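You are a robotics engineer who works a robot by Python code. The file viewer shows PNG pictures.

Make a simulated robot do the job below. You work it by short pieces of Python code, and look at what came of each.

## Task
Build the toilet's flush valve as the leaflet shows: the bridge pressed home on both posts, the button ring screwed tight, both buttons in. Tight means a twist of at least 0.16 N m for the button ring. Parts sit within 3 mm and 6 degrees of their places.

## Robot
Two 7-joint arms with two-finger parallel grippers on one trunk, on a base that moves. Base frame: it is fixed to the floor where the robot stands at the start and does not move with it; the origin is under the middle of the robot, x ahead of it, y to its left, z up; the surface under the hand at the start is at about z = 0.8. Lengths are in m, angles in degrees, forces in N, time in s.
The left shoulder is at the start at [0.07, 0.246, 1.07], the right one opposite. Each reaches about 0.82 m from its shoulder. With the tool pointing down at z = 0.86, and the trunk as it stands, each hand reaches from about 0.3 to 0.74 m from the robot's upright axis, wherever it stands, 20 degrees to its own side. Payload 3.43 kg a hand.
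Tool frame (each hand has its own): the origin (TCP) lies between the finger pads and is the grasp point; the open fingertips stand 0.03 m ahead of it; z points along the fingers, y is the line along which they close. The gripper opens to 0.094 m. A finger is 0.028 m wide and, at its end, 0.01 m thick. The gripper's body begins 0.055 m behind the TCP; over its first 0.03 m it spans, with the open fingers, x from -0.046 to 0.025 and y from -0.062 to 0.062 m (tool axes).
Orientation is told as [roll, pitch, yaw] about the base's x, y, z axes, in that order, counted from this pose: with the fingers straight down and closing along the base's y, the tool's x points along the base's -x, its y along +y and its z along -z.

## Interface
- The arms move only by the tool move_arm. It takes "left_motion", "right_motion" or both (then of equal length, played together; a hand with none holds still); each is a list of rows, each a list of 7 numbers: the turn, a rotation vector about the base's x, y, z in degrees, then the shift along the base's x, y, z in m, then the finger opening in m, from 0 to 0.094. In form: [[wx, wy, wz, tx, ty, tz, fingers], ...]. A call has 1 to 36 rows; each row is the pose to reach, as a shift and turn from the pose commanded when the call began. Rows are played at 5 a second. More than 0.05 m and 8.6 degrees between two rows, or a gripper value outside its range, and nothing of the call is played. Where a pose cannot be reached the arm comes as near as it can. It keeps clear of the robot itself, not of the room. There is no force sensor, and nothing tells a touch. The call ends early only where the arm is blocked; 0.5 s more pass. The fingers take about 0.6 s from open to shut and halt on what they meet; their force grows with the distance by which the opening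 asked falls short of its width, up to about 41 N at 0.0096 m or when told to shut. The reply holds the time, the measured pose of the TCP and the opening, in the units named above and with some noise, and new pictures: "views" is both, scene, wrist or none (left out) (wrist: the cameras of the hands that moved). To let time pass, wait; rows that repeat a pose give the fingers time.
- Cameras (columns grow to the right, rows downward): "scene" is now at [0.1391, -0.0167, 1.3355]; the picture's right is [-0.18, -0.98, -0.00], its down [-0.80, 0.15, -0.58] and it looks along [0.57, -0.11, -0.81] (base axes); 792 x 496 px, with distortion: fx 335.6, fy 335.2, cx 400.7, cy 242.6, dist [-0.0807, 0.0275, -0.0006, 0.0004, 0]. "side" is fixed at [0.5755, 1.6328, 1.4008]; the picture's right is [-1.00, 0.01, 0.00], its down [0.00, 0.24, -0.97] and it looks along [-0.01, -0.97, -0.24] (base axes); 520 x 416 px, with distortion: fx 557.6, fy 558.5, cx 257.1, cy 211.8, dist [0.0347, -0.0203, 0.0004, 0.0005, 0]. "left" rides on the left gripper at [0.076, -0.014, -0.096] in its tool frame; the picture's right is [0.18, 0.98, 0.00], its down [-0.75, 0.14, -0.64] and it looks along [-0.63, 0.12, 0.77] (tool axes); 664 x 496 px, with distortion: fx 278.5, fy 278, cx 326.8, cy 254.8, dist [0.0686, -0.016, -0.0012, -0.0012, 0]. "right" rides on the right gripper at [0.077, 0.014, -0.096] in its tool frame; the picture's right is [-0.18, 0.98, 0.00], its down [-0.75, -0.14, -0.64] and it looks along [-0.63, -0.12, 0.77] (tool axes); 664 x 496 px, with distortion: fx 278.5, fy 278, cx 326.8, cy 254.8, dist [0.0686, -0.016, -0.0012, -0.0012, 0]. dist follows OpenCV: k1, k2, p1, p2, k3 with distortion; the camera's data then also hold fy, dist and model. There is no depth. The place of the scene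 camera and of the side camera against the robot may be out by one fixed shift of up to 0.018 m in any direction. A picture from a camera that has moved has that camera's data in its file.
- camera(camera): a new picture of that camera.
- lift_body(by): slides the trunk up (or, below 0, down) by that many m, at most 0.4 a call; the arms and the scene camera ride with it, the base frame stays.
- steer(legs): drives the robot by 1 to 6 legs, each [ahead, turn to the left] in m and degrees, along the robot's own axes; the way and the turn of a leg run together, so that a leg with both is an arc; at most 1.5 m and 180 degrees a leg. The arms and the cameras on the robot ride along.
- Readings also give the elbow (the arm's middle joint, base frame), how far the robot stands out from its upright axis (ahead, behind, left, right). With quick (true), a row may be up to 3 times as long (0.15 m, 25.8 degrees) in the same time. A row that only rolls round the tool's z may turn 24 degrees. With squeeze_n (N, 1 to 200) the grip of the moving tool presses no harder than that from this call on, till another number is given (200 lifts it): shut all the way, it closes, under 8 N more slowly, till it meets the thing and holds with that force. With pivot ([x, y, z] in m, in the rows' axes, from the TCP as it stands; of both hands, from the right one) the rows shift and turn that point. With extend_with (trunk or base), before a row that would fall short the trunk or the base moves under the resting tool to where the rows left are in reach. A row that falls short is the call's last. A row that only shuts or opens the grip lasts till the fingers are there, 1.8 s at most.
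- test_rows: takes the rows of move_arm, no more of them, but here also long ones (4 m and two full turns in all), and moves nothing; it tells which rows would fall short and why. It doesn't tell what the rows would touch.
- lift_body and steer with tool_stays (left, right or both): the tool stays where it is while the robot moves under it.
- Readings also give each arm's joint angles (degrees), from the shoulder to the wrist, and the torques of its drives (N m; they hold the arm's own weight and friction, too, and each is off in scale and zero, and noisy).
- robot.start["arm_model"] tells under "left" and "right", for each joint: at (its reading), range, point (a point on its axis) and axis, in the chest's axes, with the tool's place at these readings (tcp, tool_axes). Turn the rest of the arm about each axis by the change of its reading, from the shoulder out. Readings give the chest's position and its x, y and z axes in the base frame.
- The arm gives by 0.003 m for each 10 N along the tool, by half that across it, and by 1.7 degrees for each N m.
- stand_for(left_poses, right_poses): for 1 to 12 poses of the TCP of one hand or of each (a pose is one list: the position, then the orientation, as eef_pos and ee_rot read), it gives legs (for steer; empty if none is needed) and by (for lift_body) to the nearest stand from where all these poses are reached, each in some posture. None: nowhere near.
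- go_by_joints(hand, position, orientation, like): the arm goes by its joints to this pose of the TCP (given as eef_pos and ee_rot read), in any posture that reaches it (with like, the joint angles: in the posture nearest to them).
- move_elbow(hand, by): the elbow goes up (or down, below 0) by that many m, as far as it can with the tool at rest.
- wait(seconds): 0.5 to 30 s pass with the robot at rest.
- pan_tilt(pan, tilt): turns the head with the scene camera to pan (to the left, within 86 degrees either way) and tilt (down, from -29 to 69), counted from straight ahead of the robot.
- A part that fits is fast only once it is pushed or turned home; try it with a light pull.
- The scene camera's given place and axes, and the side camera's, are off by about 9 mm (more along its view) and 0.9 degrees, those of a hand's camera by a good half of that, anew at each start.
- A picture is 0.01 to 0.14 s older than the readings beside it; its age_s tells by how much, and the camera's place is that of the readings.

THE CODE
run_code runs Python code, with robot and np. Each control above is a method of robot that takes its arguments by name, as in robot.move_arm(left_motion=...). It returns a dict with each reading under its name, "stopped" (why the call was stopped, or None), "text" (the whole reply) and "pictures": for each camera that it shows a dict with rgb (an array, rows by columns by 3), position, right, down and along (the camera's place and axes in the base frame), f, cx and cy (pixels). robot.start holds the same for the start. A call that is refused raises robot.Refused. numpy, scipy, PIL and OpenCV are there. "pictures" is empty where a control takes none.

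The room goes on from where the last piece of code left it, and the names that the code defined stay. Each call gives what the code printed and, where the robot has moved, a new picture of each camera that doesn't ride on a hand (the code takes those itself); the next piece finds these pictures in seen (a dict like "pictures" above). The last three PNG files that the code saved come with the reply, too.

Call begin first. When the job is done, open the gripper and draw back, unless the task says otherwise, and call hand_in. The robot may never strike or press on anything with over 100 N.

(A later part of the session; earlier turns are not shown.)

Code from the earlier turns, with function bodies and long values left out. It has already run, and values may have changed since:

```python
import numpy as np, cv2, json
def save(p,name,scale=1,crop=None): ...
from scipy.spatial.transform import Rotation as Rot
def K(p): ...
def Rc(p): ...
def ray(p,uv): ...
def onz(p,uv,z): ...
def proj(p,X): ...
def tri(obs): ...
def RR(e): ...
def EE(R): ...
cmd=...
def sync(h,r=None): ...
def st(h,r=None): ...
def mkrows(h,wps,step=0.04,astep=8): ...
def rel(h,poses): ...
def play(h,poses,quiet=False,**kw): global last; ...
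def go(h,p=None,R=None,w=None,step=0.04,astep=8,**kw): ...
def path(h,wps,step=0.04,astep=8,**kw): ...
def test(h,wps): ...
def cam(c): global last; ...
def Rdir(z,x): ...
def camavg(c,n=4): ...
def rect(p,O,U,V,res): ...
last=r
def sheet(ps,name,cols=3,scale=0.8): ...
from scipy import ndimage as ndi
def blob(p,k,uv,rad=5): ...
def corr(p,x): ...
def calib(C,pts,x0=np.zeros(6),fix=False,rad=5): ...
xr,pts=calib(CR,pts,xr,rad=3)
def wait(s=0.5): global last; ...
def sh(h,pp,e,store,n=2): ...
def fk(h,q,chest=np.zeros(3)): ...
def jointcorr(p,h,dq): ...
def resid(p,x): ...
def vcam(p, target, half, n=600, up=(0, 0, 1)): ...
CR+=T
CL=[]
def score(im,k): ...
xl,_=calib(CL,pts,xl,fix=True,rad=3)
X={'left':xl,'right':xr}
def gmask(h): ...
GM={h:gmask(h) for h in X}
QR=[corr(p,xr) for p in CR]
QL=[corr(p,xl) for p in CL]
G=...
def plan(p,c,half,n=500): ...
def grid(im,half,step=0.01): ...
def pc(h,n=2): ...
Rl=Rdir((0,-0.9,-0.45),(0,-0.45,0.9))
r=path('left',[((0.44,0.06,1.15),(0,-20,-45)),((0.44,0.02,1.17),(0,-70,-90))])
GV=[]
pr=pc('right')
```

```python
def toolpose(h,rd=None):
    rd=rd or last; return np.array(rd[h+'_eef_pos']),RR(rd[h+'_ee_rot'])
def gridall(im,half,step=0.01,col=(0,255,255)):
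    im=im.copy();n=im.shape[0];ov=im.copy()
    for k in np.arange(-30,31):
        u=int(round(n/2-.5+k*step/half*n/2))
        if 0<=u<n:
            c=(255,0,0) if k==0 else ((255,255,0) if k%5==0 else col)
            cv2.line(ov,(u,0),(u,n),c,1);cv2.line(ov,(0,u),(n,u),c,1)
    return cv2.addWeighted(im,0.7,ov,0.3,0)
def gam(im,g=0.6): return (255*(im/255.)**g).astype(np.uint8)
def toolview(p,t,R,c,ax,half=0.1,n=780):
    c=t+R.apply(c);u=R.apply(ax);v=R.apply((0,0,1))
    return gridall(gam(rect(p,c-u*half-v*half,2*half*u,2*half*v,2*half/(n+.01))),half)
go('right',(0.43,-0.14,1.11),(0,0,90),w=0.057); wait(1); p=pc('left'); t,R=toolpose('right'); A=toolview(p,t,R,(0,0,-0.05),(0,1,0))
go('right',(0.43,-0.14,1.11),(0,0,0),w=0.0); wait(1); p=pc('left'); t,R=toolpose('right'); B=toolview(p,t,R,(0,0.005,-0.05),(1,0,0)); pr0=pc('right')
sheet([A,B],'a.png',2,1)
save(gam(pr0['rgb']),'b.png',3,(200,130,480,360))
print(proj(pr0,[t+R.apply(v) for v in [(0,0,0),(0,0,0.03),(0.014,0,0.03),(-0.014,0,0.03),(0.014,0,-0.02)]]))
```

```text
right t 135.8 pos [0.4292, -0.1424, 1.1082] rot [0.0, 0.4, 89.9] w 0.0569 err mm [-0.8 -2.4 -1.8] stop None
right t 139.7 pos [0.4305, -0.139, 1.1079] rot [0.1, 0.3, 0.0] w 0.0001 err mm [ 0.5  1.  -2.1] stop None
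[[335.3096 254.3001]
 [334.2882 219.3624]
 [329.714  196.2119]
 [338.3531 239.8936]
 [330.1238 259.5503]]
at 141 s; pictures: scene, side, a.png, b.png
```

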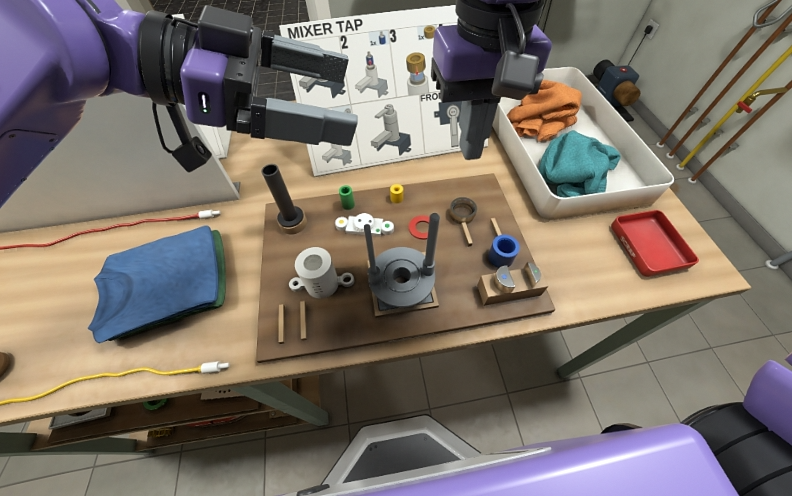

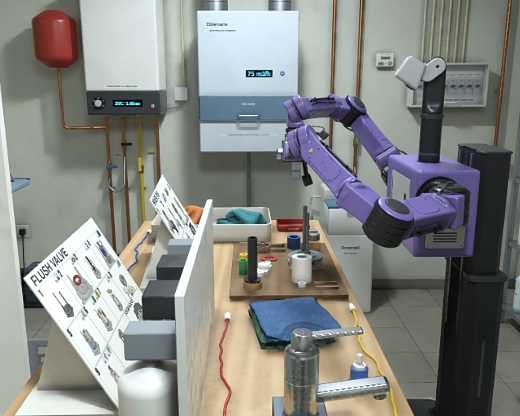

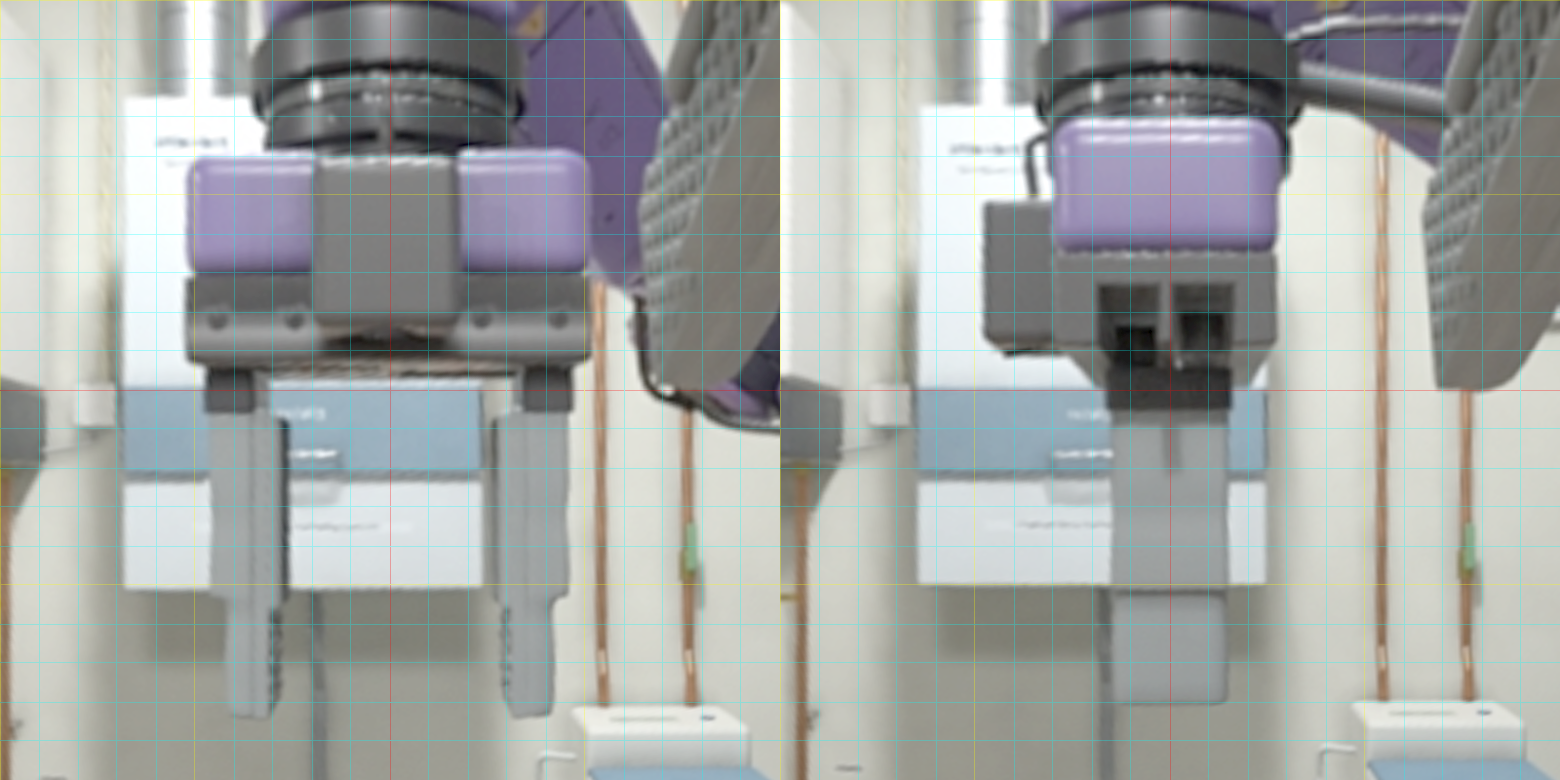

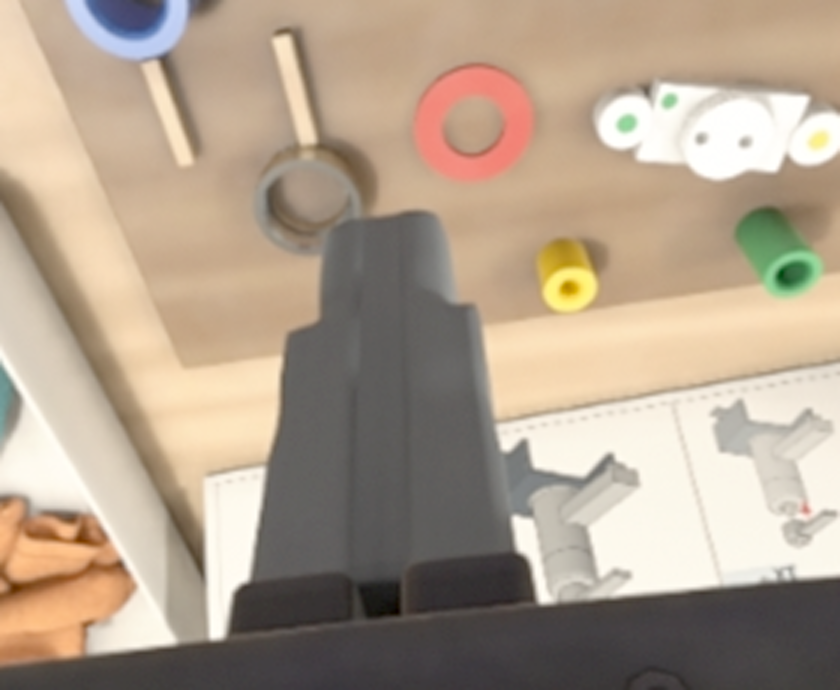

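```python
go('right',(0.43,-0.14,1.11),(0,0,0),w=0.094,quiet=True)
for p in CR:p['hand']='right'
for p in CL:p['hand']='left'
def fproj(p,Xw,R=None,o=None):
    R=Rc(p) if R is None else R; o=p['position'] if o is None else o
    Xc=(Xw-o)@R;x=Xc[...,0]/Xc[...,2];y=Xc[...,1]/Xc[...,2];r2=x*x+y*y
    k1,k2,p1,p2,k3=p['dist'];f=1+k1*r2+k2*r2*r2+k3*r2**3
    return np.stack([p['f']*(x*f+2*p1*x*y+p2*(r2+2*x*x))+p['cx'],p['fy']*(y*f+p1*(r2+2*y*y)+2*p2*x*y)+p['cy']],-1)
def edges(p,uv,nrm,w=2.5,thr=6,mask=None):
    if 'sm' not in p: p['sm']=cv2.GaussianBlur(p['rgb'].astype('f4'),(0,0),0.5)
    s=np.arange(-w-1,w+1.01,0.25);P=uv[:,None]+s[None,:,None]*nrm[:,None]
    H,W=p['rgb'].shape[:2]
    ok=(P[...,0].min(1)>1)&(P[...,0].max(1)<W-2)&(P[...,1].min(1)>1)&(P[...,1].max(1)<H-2)
    if mask is not None: ok&=~mask[np.clip(uv[:,1].astype(int),0,H-1),np.clip(uv[:,0].astype(int),0,W-1)]
    I=np.stack([ndi.map_coordinates(p['sm'][...,c],[P[...,1],P[...,0]],order=1,mode='nearest') for c in range(3)],-1)
    g=np.linalg.norm(I[:,4:]-I[:,:-4],axis=-1);ss=s[2:-2]
    g=ndi.gaussian_filter1d(g,1.5,axis=1,mode='nearest')
    pk=np.zeros_like(g,bool);pk[:,1:-1]=(g[:,1:-1]>=g[:,:-2])&(g[:,1:-1]>g[:,2:])
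    sc=np.where(pk,g*np.exp(-0.5*(ss/w)**2),0);i=sc.argmax(1);r=np.arange(len(i));ok&=(sc[r,i]>0)&(g[r,i]>thr)
    i=np.clip(i,1,len(ss)-2);a,b,c=g[r,i-1],g[r,i],g[r,i+1];d=np.clip(0.5*(a-c)/np.minimum(a-2*b+c,-1e-6),-1,1)
    return uv+(ss[i]+d*0.25)[:,None]*nrm,ok
# features: ('c',x,y,z,r,kind) circle ; ('l',x,y,z0,z1,r) silhouette lines; entries are parameter names or numbers or lambdas
def val(M,e): return M[e] if isinstance(e,str) else (e(M) if callable(e) else e)
def fsample(M,F,o,n=40):
    if F[0]=='c':
        x,y,z,r=[val(M,e) for e in F[1:5]];th=np.arange(n)*2*np.pi/n;a=np.arctan2(o[1]-y,o[0]-x);d=np.hypot(o[1]-y,o[0]-x)
        c=np.cos(th-a)*d-r
        if F[5]=='far': th=th[c<-0.1*d]
        if F[5]=='near': th=th[c>0.1*d]
        return th
    k=max(4,n//4); return np.c_[np.tile(np.linspace(0,1,k),2),np.repeat([1,-1],k)]
def fpts(M,F,s,o):
    if F[0]=='c':
        x,y,z,r=[val(M,e) for e in F[1:5]];return np.c_[x+r*np.cos(s),y+r*np.sin(s),z+0*s]
    x,y,z0,z1,r=[val(M,e) for e in F[1:6]];a=np.arctan2(o[1]-y,o[0]-x);d=np.hypot(o[1]-y,o[0]-x);th=a+s[:,1]*np.arccos(min(r/d,0.999))
    return np.c_[x+r*np.cos(th),y+r*np.sin(th),z0+(z1-z0)*s[:,0]]
def occluded(M,P,o,occ):
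    bad=np.zeros(len(P),bool)
    for c in occ:
        x,y,z0,z1,r=[val(M,e) for e in c];D=o-P
        t=np.linspace(0,1,150)[1:,None,None]**2;S=P[None]+t*D[None]
        far=np.linalg.norm(S-P[None],axis=-1)>0.008
        bad|=((np.hypot(S[...,0]-x,S[...,1]-y)<r)&(S[...,2]>z0)&(S[...,2]<z1)&far).any(0)
    return bad
def measure(q,M,Fs,w=2.5,mask=None,occ=(),n=40,thr=6):
    out=[];o=q['position'];R=Rc(q)
    for k,F in Fs.items():
        s=fsample(M,F,o,n)
        if len(s)==0: continue
        P=fpts(M,F,s,o);Pc=(P-o)@R
        if (Pc[:,2]<0.02).any(): continue
        ds=1e-3 if F[0]=='c' else np.array([1e-3,0]);uv=fproj(q,P);tg=fproj(q,fpts(M,F,s+ds,o))-uv;tg/=np.linalg.norm(tg,axis=1)[:,None]+1e-12;nr=np.c_[tg[:,1],-tg[:,0]]
        e,ok=edges(q,uv,nr,w,thr,mask);ok&=np.hypot(Pc[:,0],Pc[:,1])/Pc[:,2]<1.7
        own=set(e_ for e_ in F[1:3] if isinstance(e_,str))
        ok&=~occluded(M,P,o,[c for c in occ if c[0] not in own])
        if ok.sum()>=4: out.append((k,s[ok],e[ok],nr[ok]))
    return out
M={}
def setp(n,*v):
    for a,b in zip('xyzr',v): M[n+'_'+a]=b
setp('wa',0.517,-0.115,0.8195,0.0285);M['wa_ri']=0.015
setp('ye',0.600,-0.0763,0.8483,0.0135);setp('gr',0.6062,0.0265,0.856,0.0135);setp('fl',0.425,-0.243,0.8582,0.0235);M['fl_ri']=0.0165
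setp('ri',0.5345,-0.2005,0.832,0.027);setp('tu',0.5745,0.1408,0.9628,0.014);M['tu_ri']=0.0115
setp('ba',0.4035,-0.0532,0.852,0.056);M['ba_ri']=0.015;M['ba_zi']=0.852
setp('pk',0.4035,-0.098,1.004,0.0065);setp('pn',0.4035,-0.008,1.004,0.004)
setp('ho',0.428,0.0865,0.8919,0.029);M['ho_ri']=0.0148
setp('lb',0.425,0.041,0.826,0.012);M['lb_ri']=0.0072;setp('ls',0.4308,0.1315,0.826,0.012);M['ls_ri']=0.0047;M['mat']=0.816
def C(n,r='r',z=None,kind='all'): return ('c',n+'_x',n+'_y',z or n+'_z',n+'_'+r,kind)
FS={'wa':C('wa',kind='far'),'wab':C('wa',z='mat',kind='near'),'wai':C('wa','ri',kind='near'),'waib':C('wa','ri',z='mat',kind='far'),
'ye':C('ye',kind='far'),'yeb':C('ye',z='mat',kind='near'),'gr':C('gr',kind='far'),'grb':C('gr',z='mat',kind='near'),
'fl':C('fl'),'fli':C('fl','ri'),'ri':C('ri',kind='far'),'tu':C('tu',kind='far'),'tui':C('tu','ri'),
'ba':C('ba',kind='far'),'bai':C('ba','ri',z='ba_zi'),
'pk':('l','pk_x','pk_y',0.90,0.995,'pk_r'),'pn':('l','pn_x','pn_y',0.90,0.995,'pn_r'),
'ho':C('ho',kind='far'),'hoi':C('ho','ri'),'lbi':C('lb','ri',kind='near'),'lsi':C('ls','ri',z='lb_z',kind='near')}
OCC=[('pk_x','pk_y',0.85,1.006,0.009),('pn_x','pn_y',0.85,1.006,0.0065),('pk_x','pk_y',0.85,0.88,0.013),('pn_x','pn_y',0.85,0.88,0.013),('ho_x','ho_y',0.815,0.893,0.03),('tu_x','tu_y',0.815,0.964,0.016),('ba_x','ba_y',0.84,0.85,0.054)]
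def overlay(v,M,Fs,col=(0,255,0),n=60,im=None):
    im=v['rgb'].copy() if im is None else im;o=v['position']
    for k,F in Fs.items():
        s=fsample(M,F,o,n)
        if len(s)==0: continue
        for u in fproj(v,fpts(M,F,s,o)):
            if abs(u).max()<5000: cv2.circle(im,(int(round(u[0]*8)),int(round(u[1]*8))),8,col,-1,cv2.LINE_AA,3)
    return im
sheet([overlay(vcam(q,(0.47,-0.05,0.85),0.22,780),M,FS) for q in (QR[1],QL[5])],'a.png',2,1)
```

```text
at 142 s; pictures: scene, side, a.png
```

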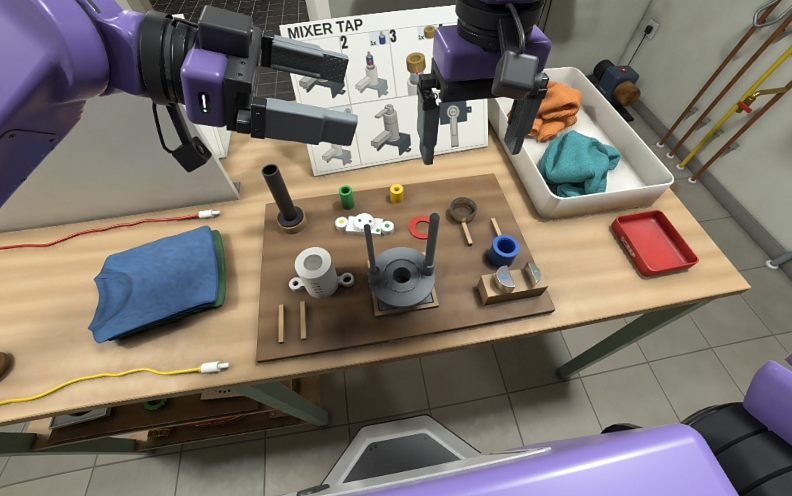

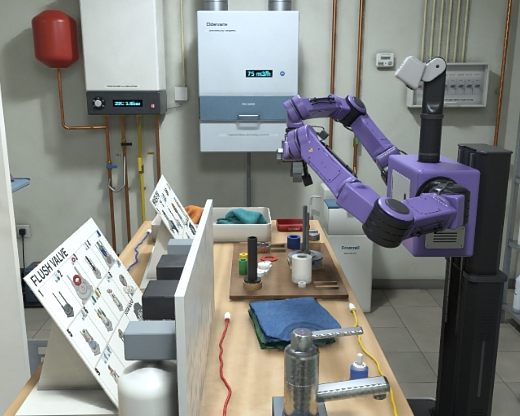

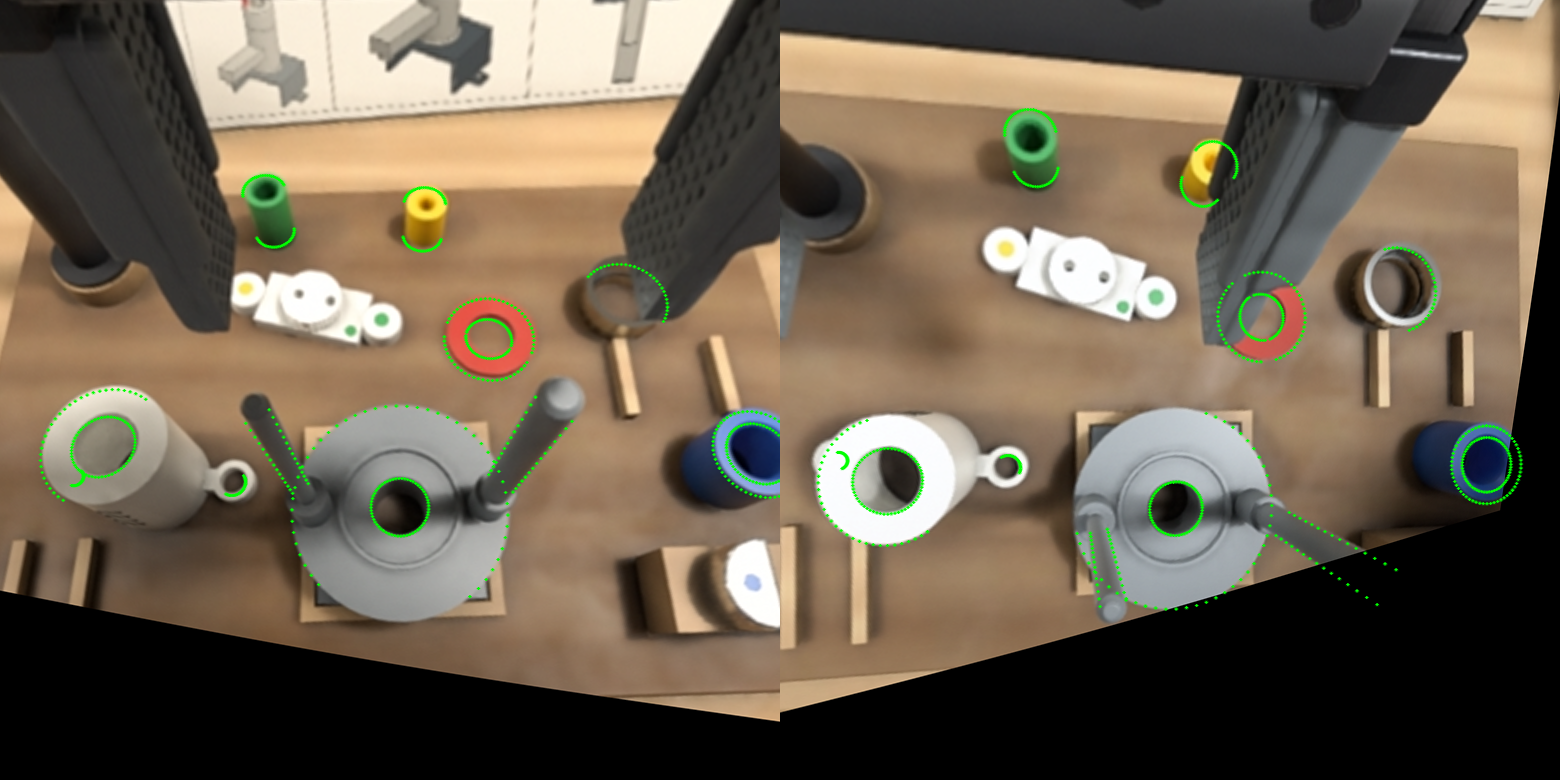

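```python
import time
def wcorr(p,d):
    q=dict(p);q['position']=p['position']+d[:3];R=Rot.from_rotvec(d[3:6]).as_matrix()@Rc(p);q['right'],q['down'],q['along']=R.T;return q
def vres(q,M,Fs,ob,pob):
    R=Rc(q);o=q['position'];r=[((fproj(q,fpts(M,Fs[k],s,o),R,o)-e)*n).sum(1) for k,s,e,n in ob]
    r+=[(fproj(q,np.array([M[k+'_x'],M[k+'_y'],M[k+'_z']]),R,o)-b)*2.5 for k,b in pob]
    return np.concatenate(r) if r else np.zeros(0)
for k in pts: setp('p'+k,*pts[k])
V=CR+CL;DV=np.zeros((len(V),6));SH={'left':np.zeros(3),'right':np.zeros(3)}
def getq(i): 
    p=V[i];q=corr(p,X[p['hand']]);q['position']=q['position']+SH[p['hand']];return wcorr(q,DV[i])
def BA(w,iters=3,sig=0.6):
    global DV
    OB=[];PO=[]
    for i,p in enumerate(V):
        if 'sm' not in p: p['sm']=cv2.GaussianBlur(p['rgb'].astype('f4'),(0,0),0.5)
        q=getq(i);OB.append(measure(q,M,FS,w,GM[p['hand']],OCC));po=[]
        for k in pts:
            uv=fproj(q,np.array([M['p'+k+'_'+a] for a in 'xyz']));b=blob(p,k,uv,3)
            if b is not None and not GM[p['hand']][int(b[1]),int(b[0])]: po.append(('p'+k,b))
        PO.append(po)
    ks=list(M);nm=len(ks);N=nm+15+6*len(V)
    for it in range(iters):
        H=np.zeros((N,N));g=np.zeros(N);allr=[]
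        for i,p in enumerate(V):
            h=p['hand'];q=getq(i);r=vres(q,M,FS,OB[i],PO[i]);allr.append(r);J=np.zeros((len(r),N));e=1e-6
            for j,k in enumerate(ks):
                M[k]+=e;J[:,j]=(vres(q,M,FS,OB[i],PO[i])-r)/e;M[k]-=e
            o=nm+(0 if h=='right' else 6)
            for j in range(6):
                X[h][j]+=e;J[:,o+j]=(vres(getq(i),M,FS,OB[i],PO[i])-r)/e;X[h][j]-=e
                DV[i,j]+=e;J[:,nm+15+6*i+j]=(vres(getq(i),M,FS,OB[i],PO[i])-r)/e;DV[i,j]-=e
            if h=='left': J[:,nm+12:nm+15]=J[:,nm+15+6*i:nm+18+6*i]
            wt=1/(1+(r/0.35)**2)/sig**2;H+=J.T@(J*wt[:,None]);g+=J.T@(wt*r)
        pr=np.r_[np.full(nm,1/0.02**2),np.tile([1/0.004**2]*3+[1/0.01**2]*3,2),np.full(3,1/0.003**2),np.tile([1/0.0006**2]*3+[1/np.radians(0.08)**2]*3,len(V))]
        cur=np.r_[np.zeros(nm),X['right'],X['left'],SH['left'],DV.ravel()]
        H+=np.diag(pr);g+=pr*cur;d=-np.linalg.solve(H,g)
        for j,k in enumerate(ks):M[k]+=d[j]
        X['right']+=d[nm:nm+6];X['left']+=d[nm+6:nm+12];SH['left']+=d[nm+12:nm+15];DV+=d[nm+15:].reshape(-1,6)
    r=np.concatenate(allr);sd=np.sqrt(np.diag(np.linalg.inv(H)))
    print('n',len(r),'med',np.median(abs(r)),'R',X['right'][:3]*1e3,np.degrees(X['right'][3:]),'L',X['left'][:3]*1e3,np.degrees(X['left'][3:]),'sh',SH['left']*1e3,'DV sd',DV[:,:3].std(0)*1e3,np.degrees(DV[:,3:].std(0)))
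    return dict(zip(ks,sd)),sd[nm:nm+15]
t0=time.time();BA(3.5,2);BA(2.5,2);sd,sx=BA(1.5,3);print(time.time()-t0,sx*1e3)
def pm(keys=None):
    g={}
    for k in M: g.setdefault(k.split('_')[0],[]).append(f"{k.split('_')[-1]}={M[k]*1000:.1f}")
    for a in g:
        if keys is None or a in keys: print(a,*g[a])
pm()
```

```text
n 10788 med 0.3582185447781086 R [-2.6835 -2.8566 -3.718 ] [ 0.2957  0.0046 -0.0577] L [-1.4082  2.2406 -2.6192] [0.309  0.5593 0.0168] sh [-0.6136 -0.6044  1.4568] DV sd [0.2865 0.3413 0.3835] [0.0471 0.0391 0.0526]
n 10817 med 0.19816818385668686 R [-2.6617 -3.5224 -3.3255] [ 0.2208  0.0001 -0.0647] L [-1.3087  1.7792 -1.8805] [0.3036 0.5465 0.0289] sh [-0.6771 -0.8147  1.7729] DV sd [0.3539 0.4472 0.4481] [0.0435 0.0406 0.0438]
n 10672 med 0.15709015693281292 R [-2.7514 -3.7435 -3.1635] [ 0.1988  0.0134 -0.0445] L [-1.3611  1.8377 -1.8224] [0.3019 0.5578 0.0531] sh [-0.6949 -0.9198  1.6039] DV sd [0.426  0.4732 0.4765] [0.0418 0.0354 0.0454]
70.32736325263977 [0.2885 0.6109 0.7736 0.49   0.8774 0.9702 0.2962 0.5952 0.7696 0.5645 0.9166 1.0089 0.3798 0.3959 1.2052]
wa x=516.6 y=-115.1 z=821.8 r=27.7 ri=15.2
ye x=599.9 y=-76.9 z=847.3 r=13.2
gr x=600.6 y=24.6 z=861.7 r=13.1
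fl x=424.9 y=-243.5 z=857.2 r=23.6 ri=16.3
ri x=533.9 y=-199.4 z=832.5 r=26.8
tu x=572.4 y=137.5 z=964.9 r=13.8 ri=11.2
ba x=402.4 y=-52.9 z=851.5 r=56.0 ri=15.1 zi=851.5
pk x=402.4 y=-98.1 z=1004.0 r=6.8
pn x=402.3 y=-7.9 z=1004.0 r=4.3
ho x=427.9 y=85.6 z=891.5 r=29.1 ri=14.8
lb x=425.0 y=40.7 z=827.6 r=12.0 ri=7.3
ls x=430.7 y=130.6 z=826.0 r=12.0 ri=4.7
mat mat=818.4
pg x=524.2 y=-45.8 z=830.3
pg2 x=518.4 y=-26.4 z=827.4
py x=549.5 y=40.8 z=830.5
pbb x=357.5 y=-211.2 z=876.2
pbg x=357.6 y=-265.3 z=876.1
at 142 s; pictures: none, as the robot has not moved
```

```python
# camera-in-tool transforms (averaged over views)
def mount(h):
    ts=[];Rs=[]
    for p in V:
        if p['hand']!=h: continue
        rd=p['rd'];R=RR(rd[h+'_ee_rot']);q=corr(p,X[h])
        ts.append(R.inv().apply(q['position']-rd[h+'_eef_pos']));Rs.append((R.inv()*Rot.from_matrix(Rc(q))).as_quat())
    return np.mean(ts,0),Rot.from_quat(Rs).mean()
MT={h:mount(h) for h in X};print({h:(MT[h][0]*1e3,MT[h][1].as_euler('xyz',degrees=True)) for h in MT})
def toolcam(p,h):
    q=dict(p);q['position']=MT[h][0];q['right'],q['down'],q['along']=MT[h][1].as_matrix().T;return q
def line3(v,im,a,b,col=(0,255,0)):
    P=fproj(v,np.linspace(a,b,12))
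    cv2.polylines(im,[np.round(P*8).astype(np.int32)],False,col,1,cv2.LINE_AA,3)
def fingers(v,im,w,t=np.zeros(3),R=Rot.identity()):
    for s in (1,-1):
        y=s*w/2;c=[(0.014,y,-0.045),(0.014,y,0.03),(-0.014,y,0.03),(-0.014,y,-0.045)]
        c2=[(0.014,y,0.03),(0.014,y+s*0.01,0.03),(0.014,y+s*0.01,0.0),(0.014,y+s*0.015,0.0),(0.014,y+s*0.015,-0.045)]
        for cc in (c,c2):
            for a,b in zip(cc[:-1],cc[1:]): line3(v,im,t+R.apply(a),t+R.apply(b))
    return im
ims=[]
for p,h,w in [(CR[6],'right',0.094),(pr,'right',0.057),(pr0,'right',0.0),(CL[4],'left',0.094)]:
    v=vcam(toolcam(p,h),(0,0,0.01),0.075,780,up=(0,0,1));ims.append(fingers(v,gam(v['rgb']),w))
sheet(ims,'a.png',2,1)
```

```text
{'left': (array([ 75.8789, -15.9989, -98.3204]), array([-39.687 ,   0.4552,  79.0931])), 'right': (array([ 82.4979,  11.6964, -96.6068]), array([-39.7496,  -0.0329, 100.52  ]))}
at 142 s; pictures: a.png
```

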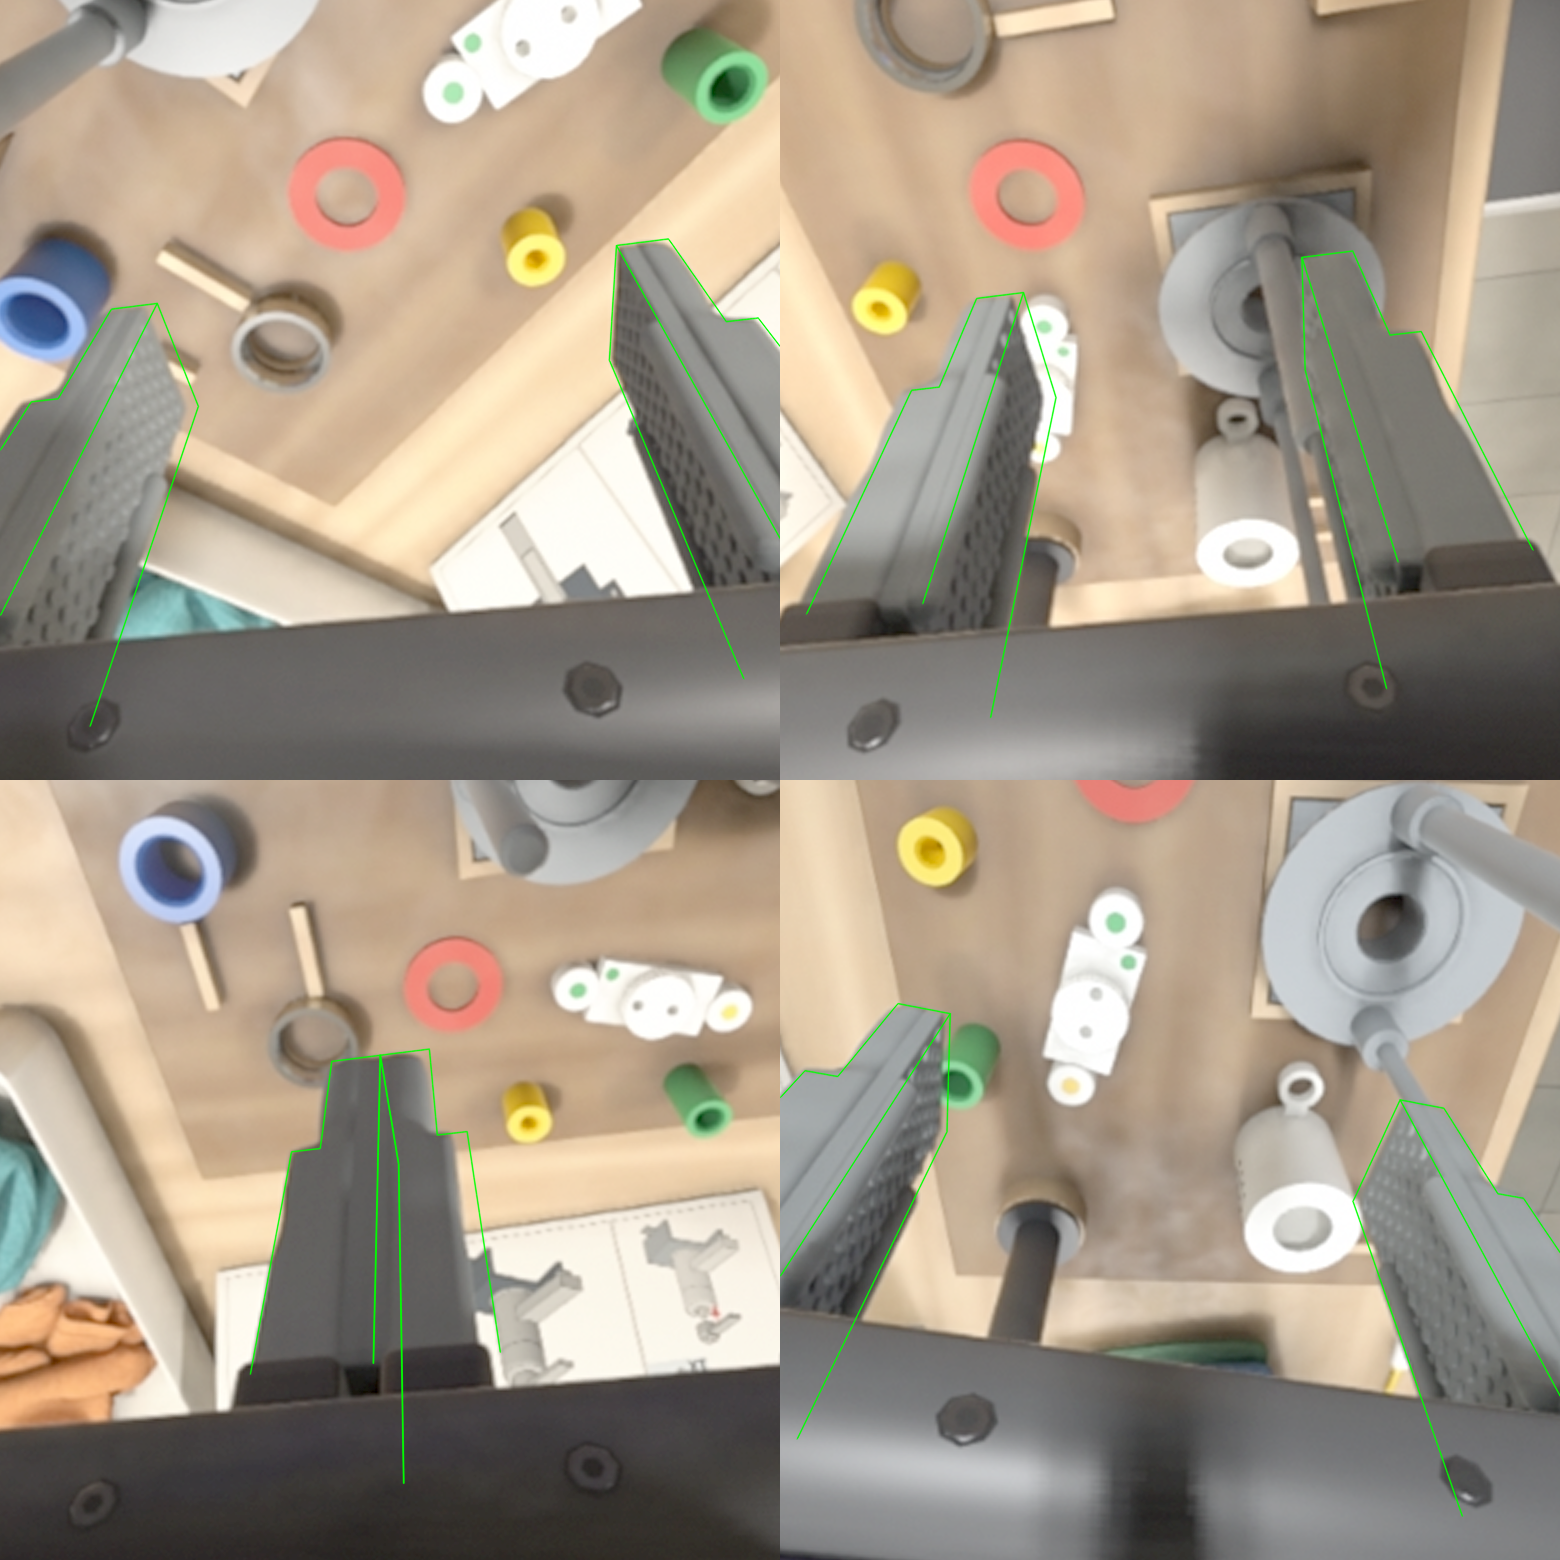

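```python
QV=[getq(i) for i in range(len(V))]
M.update(rim_z=0.8535,rim_ri=0.0292,rim_ro=0.0318,col_z=0.877,col_r=0.0105,top_z=1.0045)
FB={'rimi':('c','ba_x','ba_y','rim_z','rim_ri','all'),'rimo':('c','ba_x','ba_y','rim_z','rim_ro','all'),'ck':('c','pk_x','pk_y','col_z','col_r','all'),'cn':('c','pn_x','pn_y','col_z','col_r','all'),
'ckb':('c','pk_x','pk_y','ba_z','col_r','near'),'cnb':('c','pn_x','pn_y','ba_z','col_r','near'),
'tk':('c','pk_x','pk_y','top_z',0.0042,'all'),'tn':('c','pn_x','pn_y','top_z',0.0022,'all')}
b=(M['ba_x'],M['ba_y'],0.86)
ims=[overlay(vcam(QV[i],b,0.06,520),M,FB,n=24) for i in (10,12,21)]+[overlay(vcam(QV[i],t,0.02,520),M,FB,n=12) for i,t in [(10,(M['pk_x'],M['pk_y'],1.0)),(7,(M['pn_x'],M['pn_y'],1.0)),(21,(M['pn_x'],M['pn_y'],1.0))]]
sheet(ims,'a.png',3,1)
```

```text
at 142 s; pictures: a.png
```

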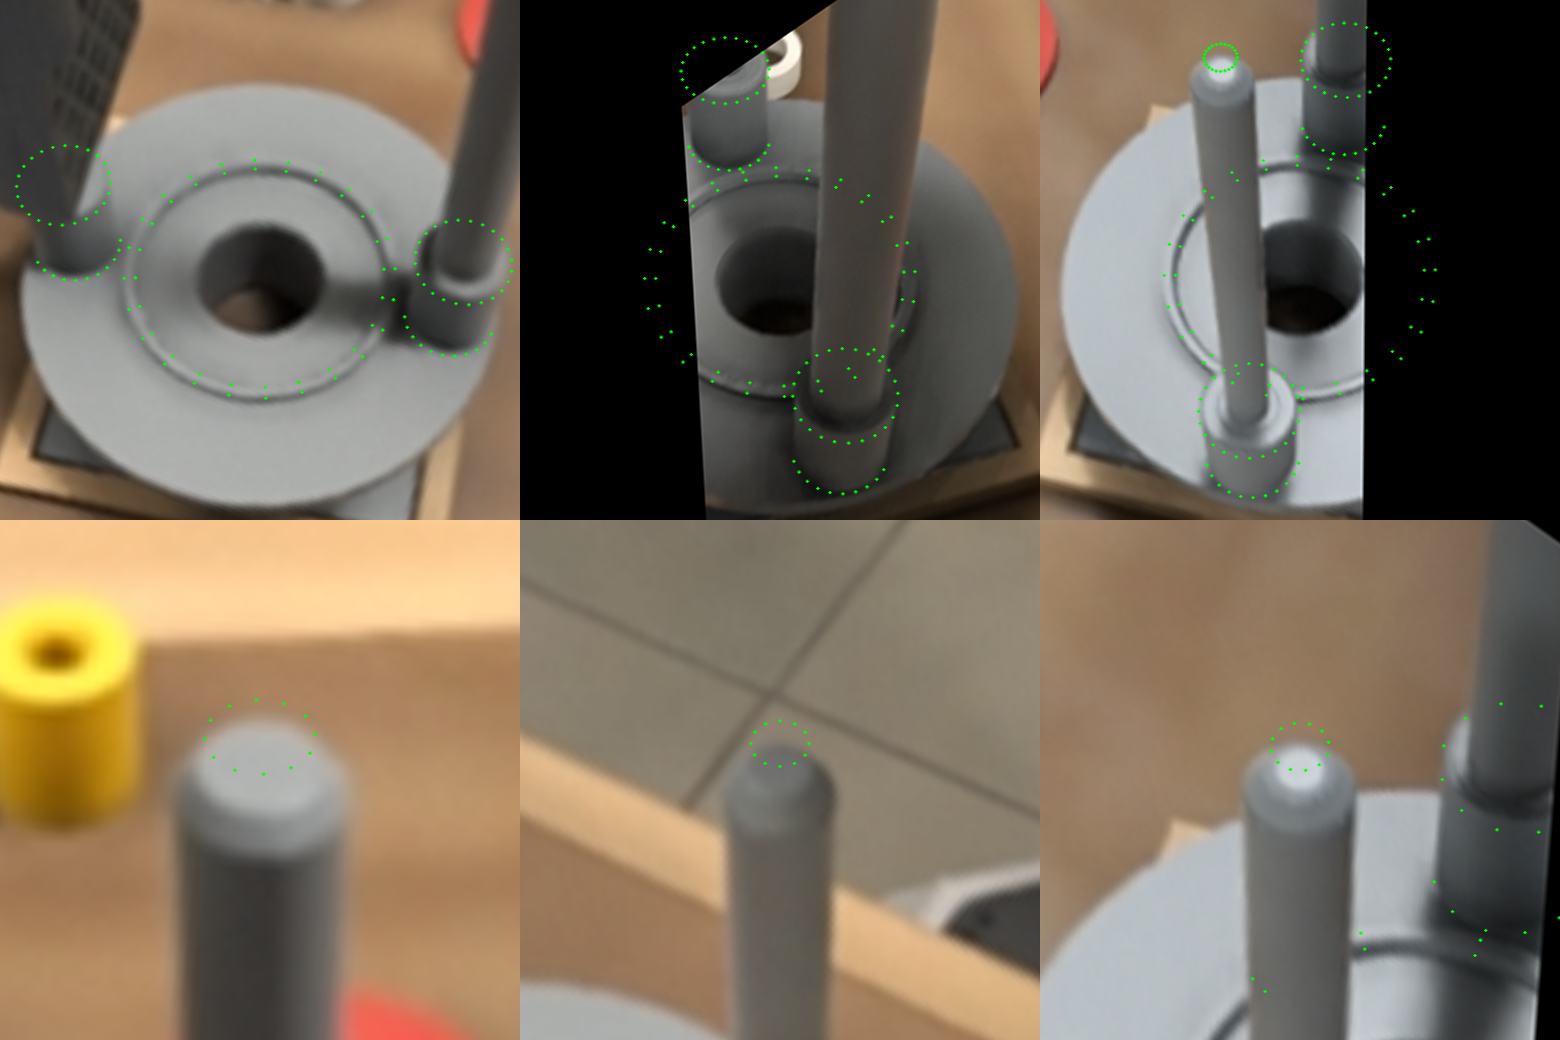

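```python
M.update(col_z=0.876,col_r=0.010,top_z=1.0015,rim_z=0.8532)
import itertools
def gm(h,w):
    p=toolcam(V[0],h);m=np.zeros((496,664),np.uint8)
    body=[(0,496),(0,395),(35,350),(65,300),(130,290),(540,320),(565,358),(592,420),(664,496)] if h=='left' else [(0,496),(70,490),(82,445),(92,385),(135,352),(545,312),(590,365),(602,415),(664,470),(664,496)]
    cv2.fillPoly(m,[np.array(body)],1)
    for s in(1,-1):
        for (x0,x1),(y0,y1),(z0,z1) in [((-.014,.014),(-.001,.010),(0,.03)),((-.014,.014),(-.003,.015),(-.045,0.012)),((-.016,.016),(0,.018),(-.056,-.043))]:
            P=np.array([(x,s*(w/2+y),z) for x in(x0,x1) for y in(y0,y1) for z in(z0,z1)])
            cv2.fillConvexPoly(m,cv2.convexHull(np.round(fproj(p,P)).astype(np.int32)),1)
    return cv2.dilate(m,np.ones((9,9),np.uint8))>0
def cylmask(q,c,r,z0,z1,ax=None):
    th=np.arange(24)*np.pi/12;P=np.array([(c[0]+r*np.cos(t),c[1]+r*np.sin(t),z) for t in th for z in(z0,z1)])
    m=np.zeros(q['rgb'].shape[:2],np.uint8)
    Pc=(P-q['position'])@Rc(q);P=P[(Pc[:,2]>0.01)&(np.hypot(Pc[:,0],Pc[:,1])<2.2*Pc[:,2])]
    if len(P)>2: cv2.fillConvexPoly(m,cv2.convexHull(np.round(fproj(q,P)).astype(np.int32)),1)
    return cv2.dilate(m,np.ones((5,5),np.uint8))>0
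ACT=dict(FS);ACTP=list(pts)
def refine(q,Fs,mask,P=(),sp=0.0008,sr=0.1,ws=(3.5,2.2,1.5),verbose=True,n=48):
    d=np.zeros(6)
    for w in ws:
        q1=wcorr(q,d);ob=measure(q1,M,Fs,w,mask,OCC,n);po=[]
        for k in P:
            Xw=np.array([M['p'+k+'_'+a] for a in 'xyz'])
            Xc=(Xw-q1['position'])@Rc(q1)
            if Xc[2]<0.03 or np.hypot(*Xc[:2])>1.7*Xc[2]: continue
            b=blob(q,k,fproj(q1,Xw),3)
            if b is not None and not mask[int(b[1]),int(b[0])] and not occluded(M,Xw[None],q1['position'],OCC)[0]: po.append(('p'+k,b))
        pr=np.array([1/sp**2]*3+[1/np.radians(sr)**2]*3)
        for it in range(3):
            r=vres(wcorr(q,d),M,Fs,ob,po);J=np.zeros((len(r),6))
            for j in range(6):
                e=np.zeros(6);e[j]=1e-6;J[:,j]=(vres(wcorr(q,d+e),M,Fs,ob,po)-r)/1e-6
            wt=1/(1+(r/(0.25*w))**2)/0.7**2;H=J.T@(J*wt[:,None])+np.diag(pr);d=d-np.linalg.solve(H,J.T@(wt*r)+pr*d)
    if verbose: print('  loc n',len(r),'med %.2f'%(np.median(abs(r)) if len(r) else -1),'d',np.round(d[:3]*1e3,2),np.round(np.degrees(d[3:]),2),'sd',np.round(np.sqrt(np.diag(np.linalg.inv(H)))[:3]*1e3,2))
    return wcorr(q,d)
HELD={'left':None,'right':None}
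def loc(h,Fs=None,verbose=True,P=None,extra=None,**kw):
    p=pc(h);p['position']=p['position']+SH[h];p['sm']=cv2.GaussianBlur(p['rgb'].astype('f4'),(0,0),0.5)
    mask=gm(h,last[h+'_width'])
    if HELD[h] is not None: mask=mask|HELD[h]
    if extra is not None: mask=mask|extra(p)
    q=refine(p,ACT if Fs is None else Fs,mask,ACTP if P is None else P,verbose=verbose,**kw)
    R=Rot.from_matrix(Rc(q))*MT[h][1].inv();q['t']=q['position']-R.apply(MT[h][0]);q['R']=R;q['mask']=mask
    if verbose: print('  tool',np.round(q['t']*1e3,2),np.round(EE(R),2),'read',last[h+'_eef_pos'],'cmd',np.round(cmd[h]['p']*1e3,1))
    return q
def nudge(h,d,dR=None,w=None,**kw):
    R=cmd[h]['R'] if dR is None else dR*cmd[h]['R']
    return go(h,cmd[h]['p']+np.array(d,float),R,w,quiet=True,**kw)
def servo(h,t,R=None,tol=0.0003,n=5,axes=(1,1,1),gain=0.8,**kw):
    if R is not None and not isinstance(R,Rot): R=RR(R)
    for i in range(n+1):
        wait(0.5);q=loc(h,verbose=False,**kw);e=(np.array(t)-q['t'])*axes
        er=(R*q['R'].inv()).as_rotvec() if R is not None else np.zeros(3)
        print('  servo',i,np.round(e*1e3,2),np.round(np.degrees(er),2))
        if (np.abs(e).max()<tol and np.degrees(np.abs(er).max())<0.25) or i==n or np.abs(e).max()>0.008: break
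        nudge(h,e*gain,Rot.from_rotvec(er*gain))
    return q
path('left',[((0.44,0.14,1.17),(0,-50,-90)),((0.42,0.25,1.14),(0,0,-45))])
go('right',(M['wa_x'],M['wa_y'],1.06),(0,0,55),w=0.075)
go('right',(M['wa_x'],M['wa_y'],0.90))
q=servo('right',(M['wa_x'],M['wa_y'],0.90),(0,0,55));q=loc('right')
im=overlay(q,M,ACT);im[q['mask']]//=2;save(im,'a.png',2)
```

```text
left t 144.7 pos [0.422, 0.2497, 1.1377] rot [-0.1, 0.3, -45.0] w 0.0941 err mm [ 2.  -0.3 -2.3] stop None
right t 146.7 pos [0.5169, -0.1148, 1.06] rot [-0.2, 0.2, 55.0] w 0.075 err mm [0.3 0.3 0. ] stop None
right t 148.1 pos [0.5155, -0.1156, 0.8933] rot [-0.1, 0.2, 55.0] w 0.075 err mm [-1.1 -0.5 -6.7] stop None
  servo 0 [1.82 0.93 6.07] [0.27 0.11 0.14]
  servo 1 [ 0.22 -0.69 -0.3 ] [0.24 0.12 0.13]
  servo 2 [ 0.08  0.55 -1.22] [-0.29 -0.33  0.13]
  servo 3 [-0.18 -0.07 -0.7 ] [-0.26  0.2  -0.35]
  servo 4 [-0.42 -0.31 -0.32] [0.18 0.12 0.17]
  servo 5 [-0.38 -0.39 -0.36] [0.18 0.12 0.16]
  loc n 274 med 0.36 d [-0.41  0.42  0.97] [-0.02 -0.21  0.04] sd [0.25 0.17 0.17]
  tool [ 516.97 -114.75  900.33] [-0.2   0.07 54.85] read [0.5186, -0.1154, 0.9001] cmd [ 517.8 -114.8  902.8]
at 154 s; pictures: scene, side, a.png
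```

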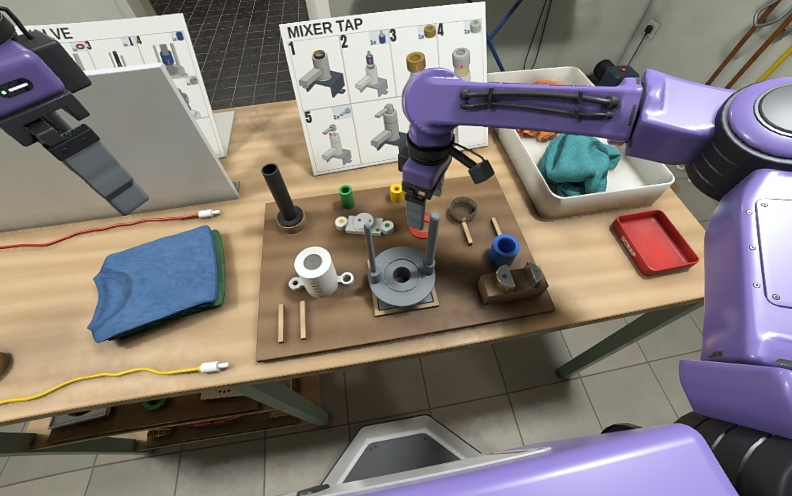

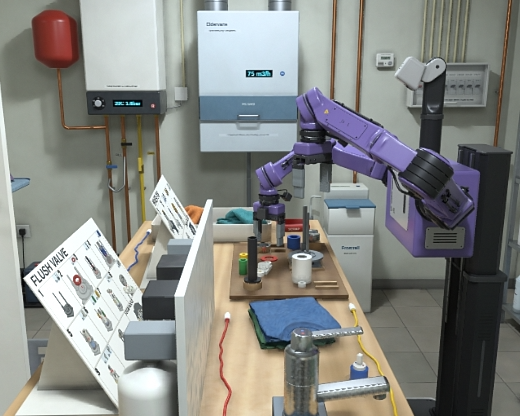

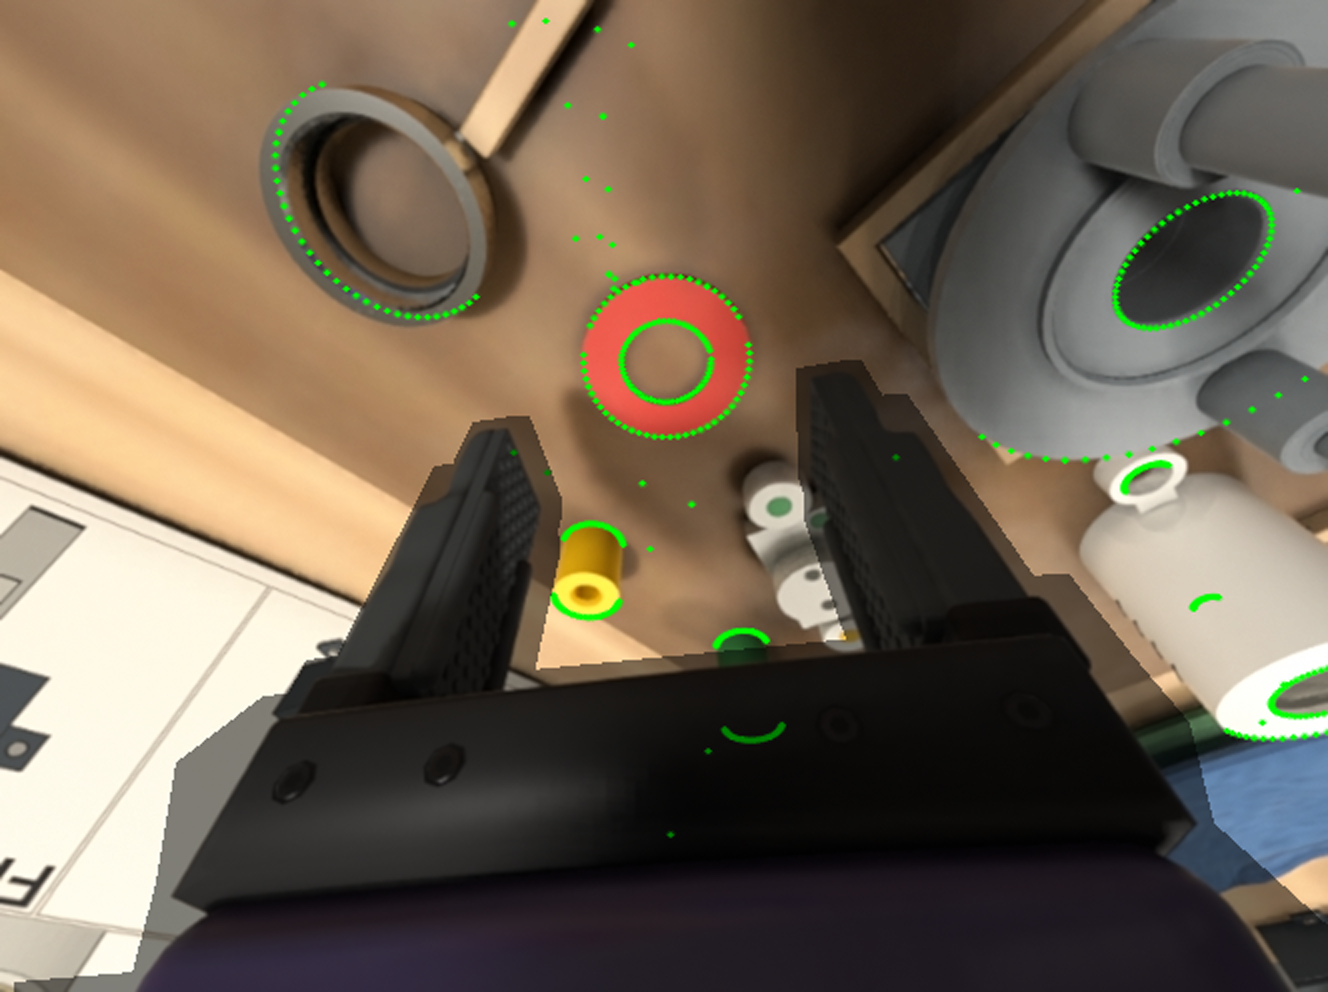

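```python
ACT.pop('ri')
W=np.array([M['wa_x'],M['wa_y']])
go('right',cmd['right']['p']+(0,0,-0.042),w=0.070,step=0.006)
q=servo('right',(*W,0.857),(0,0,55),tol=0.0005,n=3);q=loc('right');print(last['right_joint torques'],last['chest position'])
for i in range(4):
    nudge('right',(0,0,-0.002),step=0.001);wait(0.5);q=loc('right');print(last['right_joint torques'])
save(overlay(q,M,ACT),'a.png',2)
```

```text
right t 155.9 pos [0.5179, -0.114, 0.8601] rot [0.2, 0.4, 55.3] w 0.0696 err mm [ 0.1  0.8 -0.7] stop None
  servo 0 [-0.8 -1.1 -3.8] [ 0.22 -0.22 -0.14]
  servo 1 [-0.28 -0.52  0.46] [-0.37 -0.17 -0.16]
  servo 2 [ 0.79 -0.63 -0.05] [0.09 0.01 0.17]
  servo 3 [-0.13  0.7  -1.04] [0.04 0.09 0.22]
  loc n 145 med 0.34 d [ 0.13  1.36 -0.01] [-0.07 -0.1   0.03] sd [0.23 0.16 0.18]
  tool [ 516.72 -115.85  858.05] [-0.1  -0.02 54.78] read [0.5188, -0.1155, 0.858] cmd [ 517.6 -116.6  858.1]
[14.43, 1.22, 11.6, -3.17, -0.1, 0.0, -0.04] [-0.0009, -0.0001, 1.0775]
  loc n 146 med 0.30 d [-0.89 -0.97  0.15] [-0.14 -0.08  0.06] sd [0.23 0.16 0.18]
  tool [ 516.96 -115.56  855.78] [-0.07  0.07 54.8 ] read [0.5183, -0.1144, 0.8555] cmd [ 517.6 -116.6  856.1]
[14.63, 0.69, 11.7, -2.99, -0.05, 0.03, -0.07]
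  loc n 136 med 0.35 d [ 0.84 -0.48  1.49] [-0.03 -0.09 -0.03] sd [0.22 0.16 0.18]
  tool [ 517.04 -115.49  852.9 ] [-0.15  0.03 54.8 ] read [0.5197, -0.1155, 0.8516] cmd [ 517.6 -116.6  854.1]
[14.21, 0.84, 11.71, -2.97, -0.05, 0.06, -0.07]
  loc n 134 med 0.43 d [0.09 0.73 0.57] [-0.05 -0.09 -0.03] sd [0.23 0.18 0.2 ]
  tool [ 517.51 -116.08  850.93] [ 0.01  0.04 54.95] read [0.5182, -0.1164, 0.8511] cmd [ 517.6 -116.6  852.1]
[14.75, 0.51, 11.66, -3.07, -0.11, 0.05, -0.06]
  loc n 127 med 0.41 d [0.53 0.44 0.88] [-0.06 -0.13 -0.  ] sd [0.23 0.18 0.19]
  tool [ 516.37 -115.86  848.81] [-0.07 -0.   54.78] read [0.5189, -0.1155, 0.8485] cmd [ 517.6 -116.6  850.1]
[14.5, 1.26, 11.72, -3.19, -0.09, 0.01, -0.11]
at 165 s; pictures: scene, side, a.png
```

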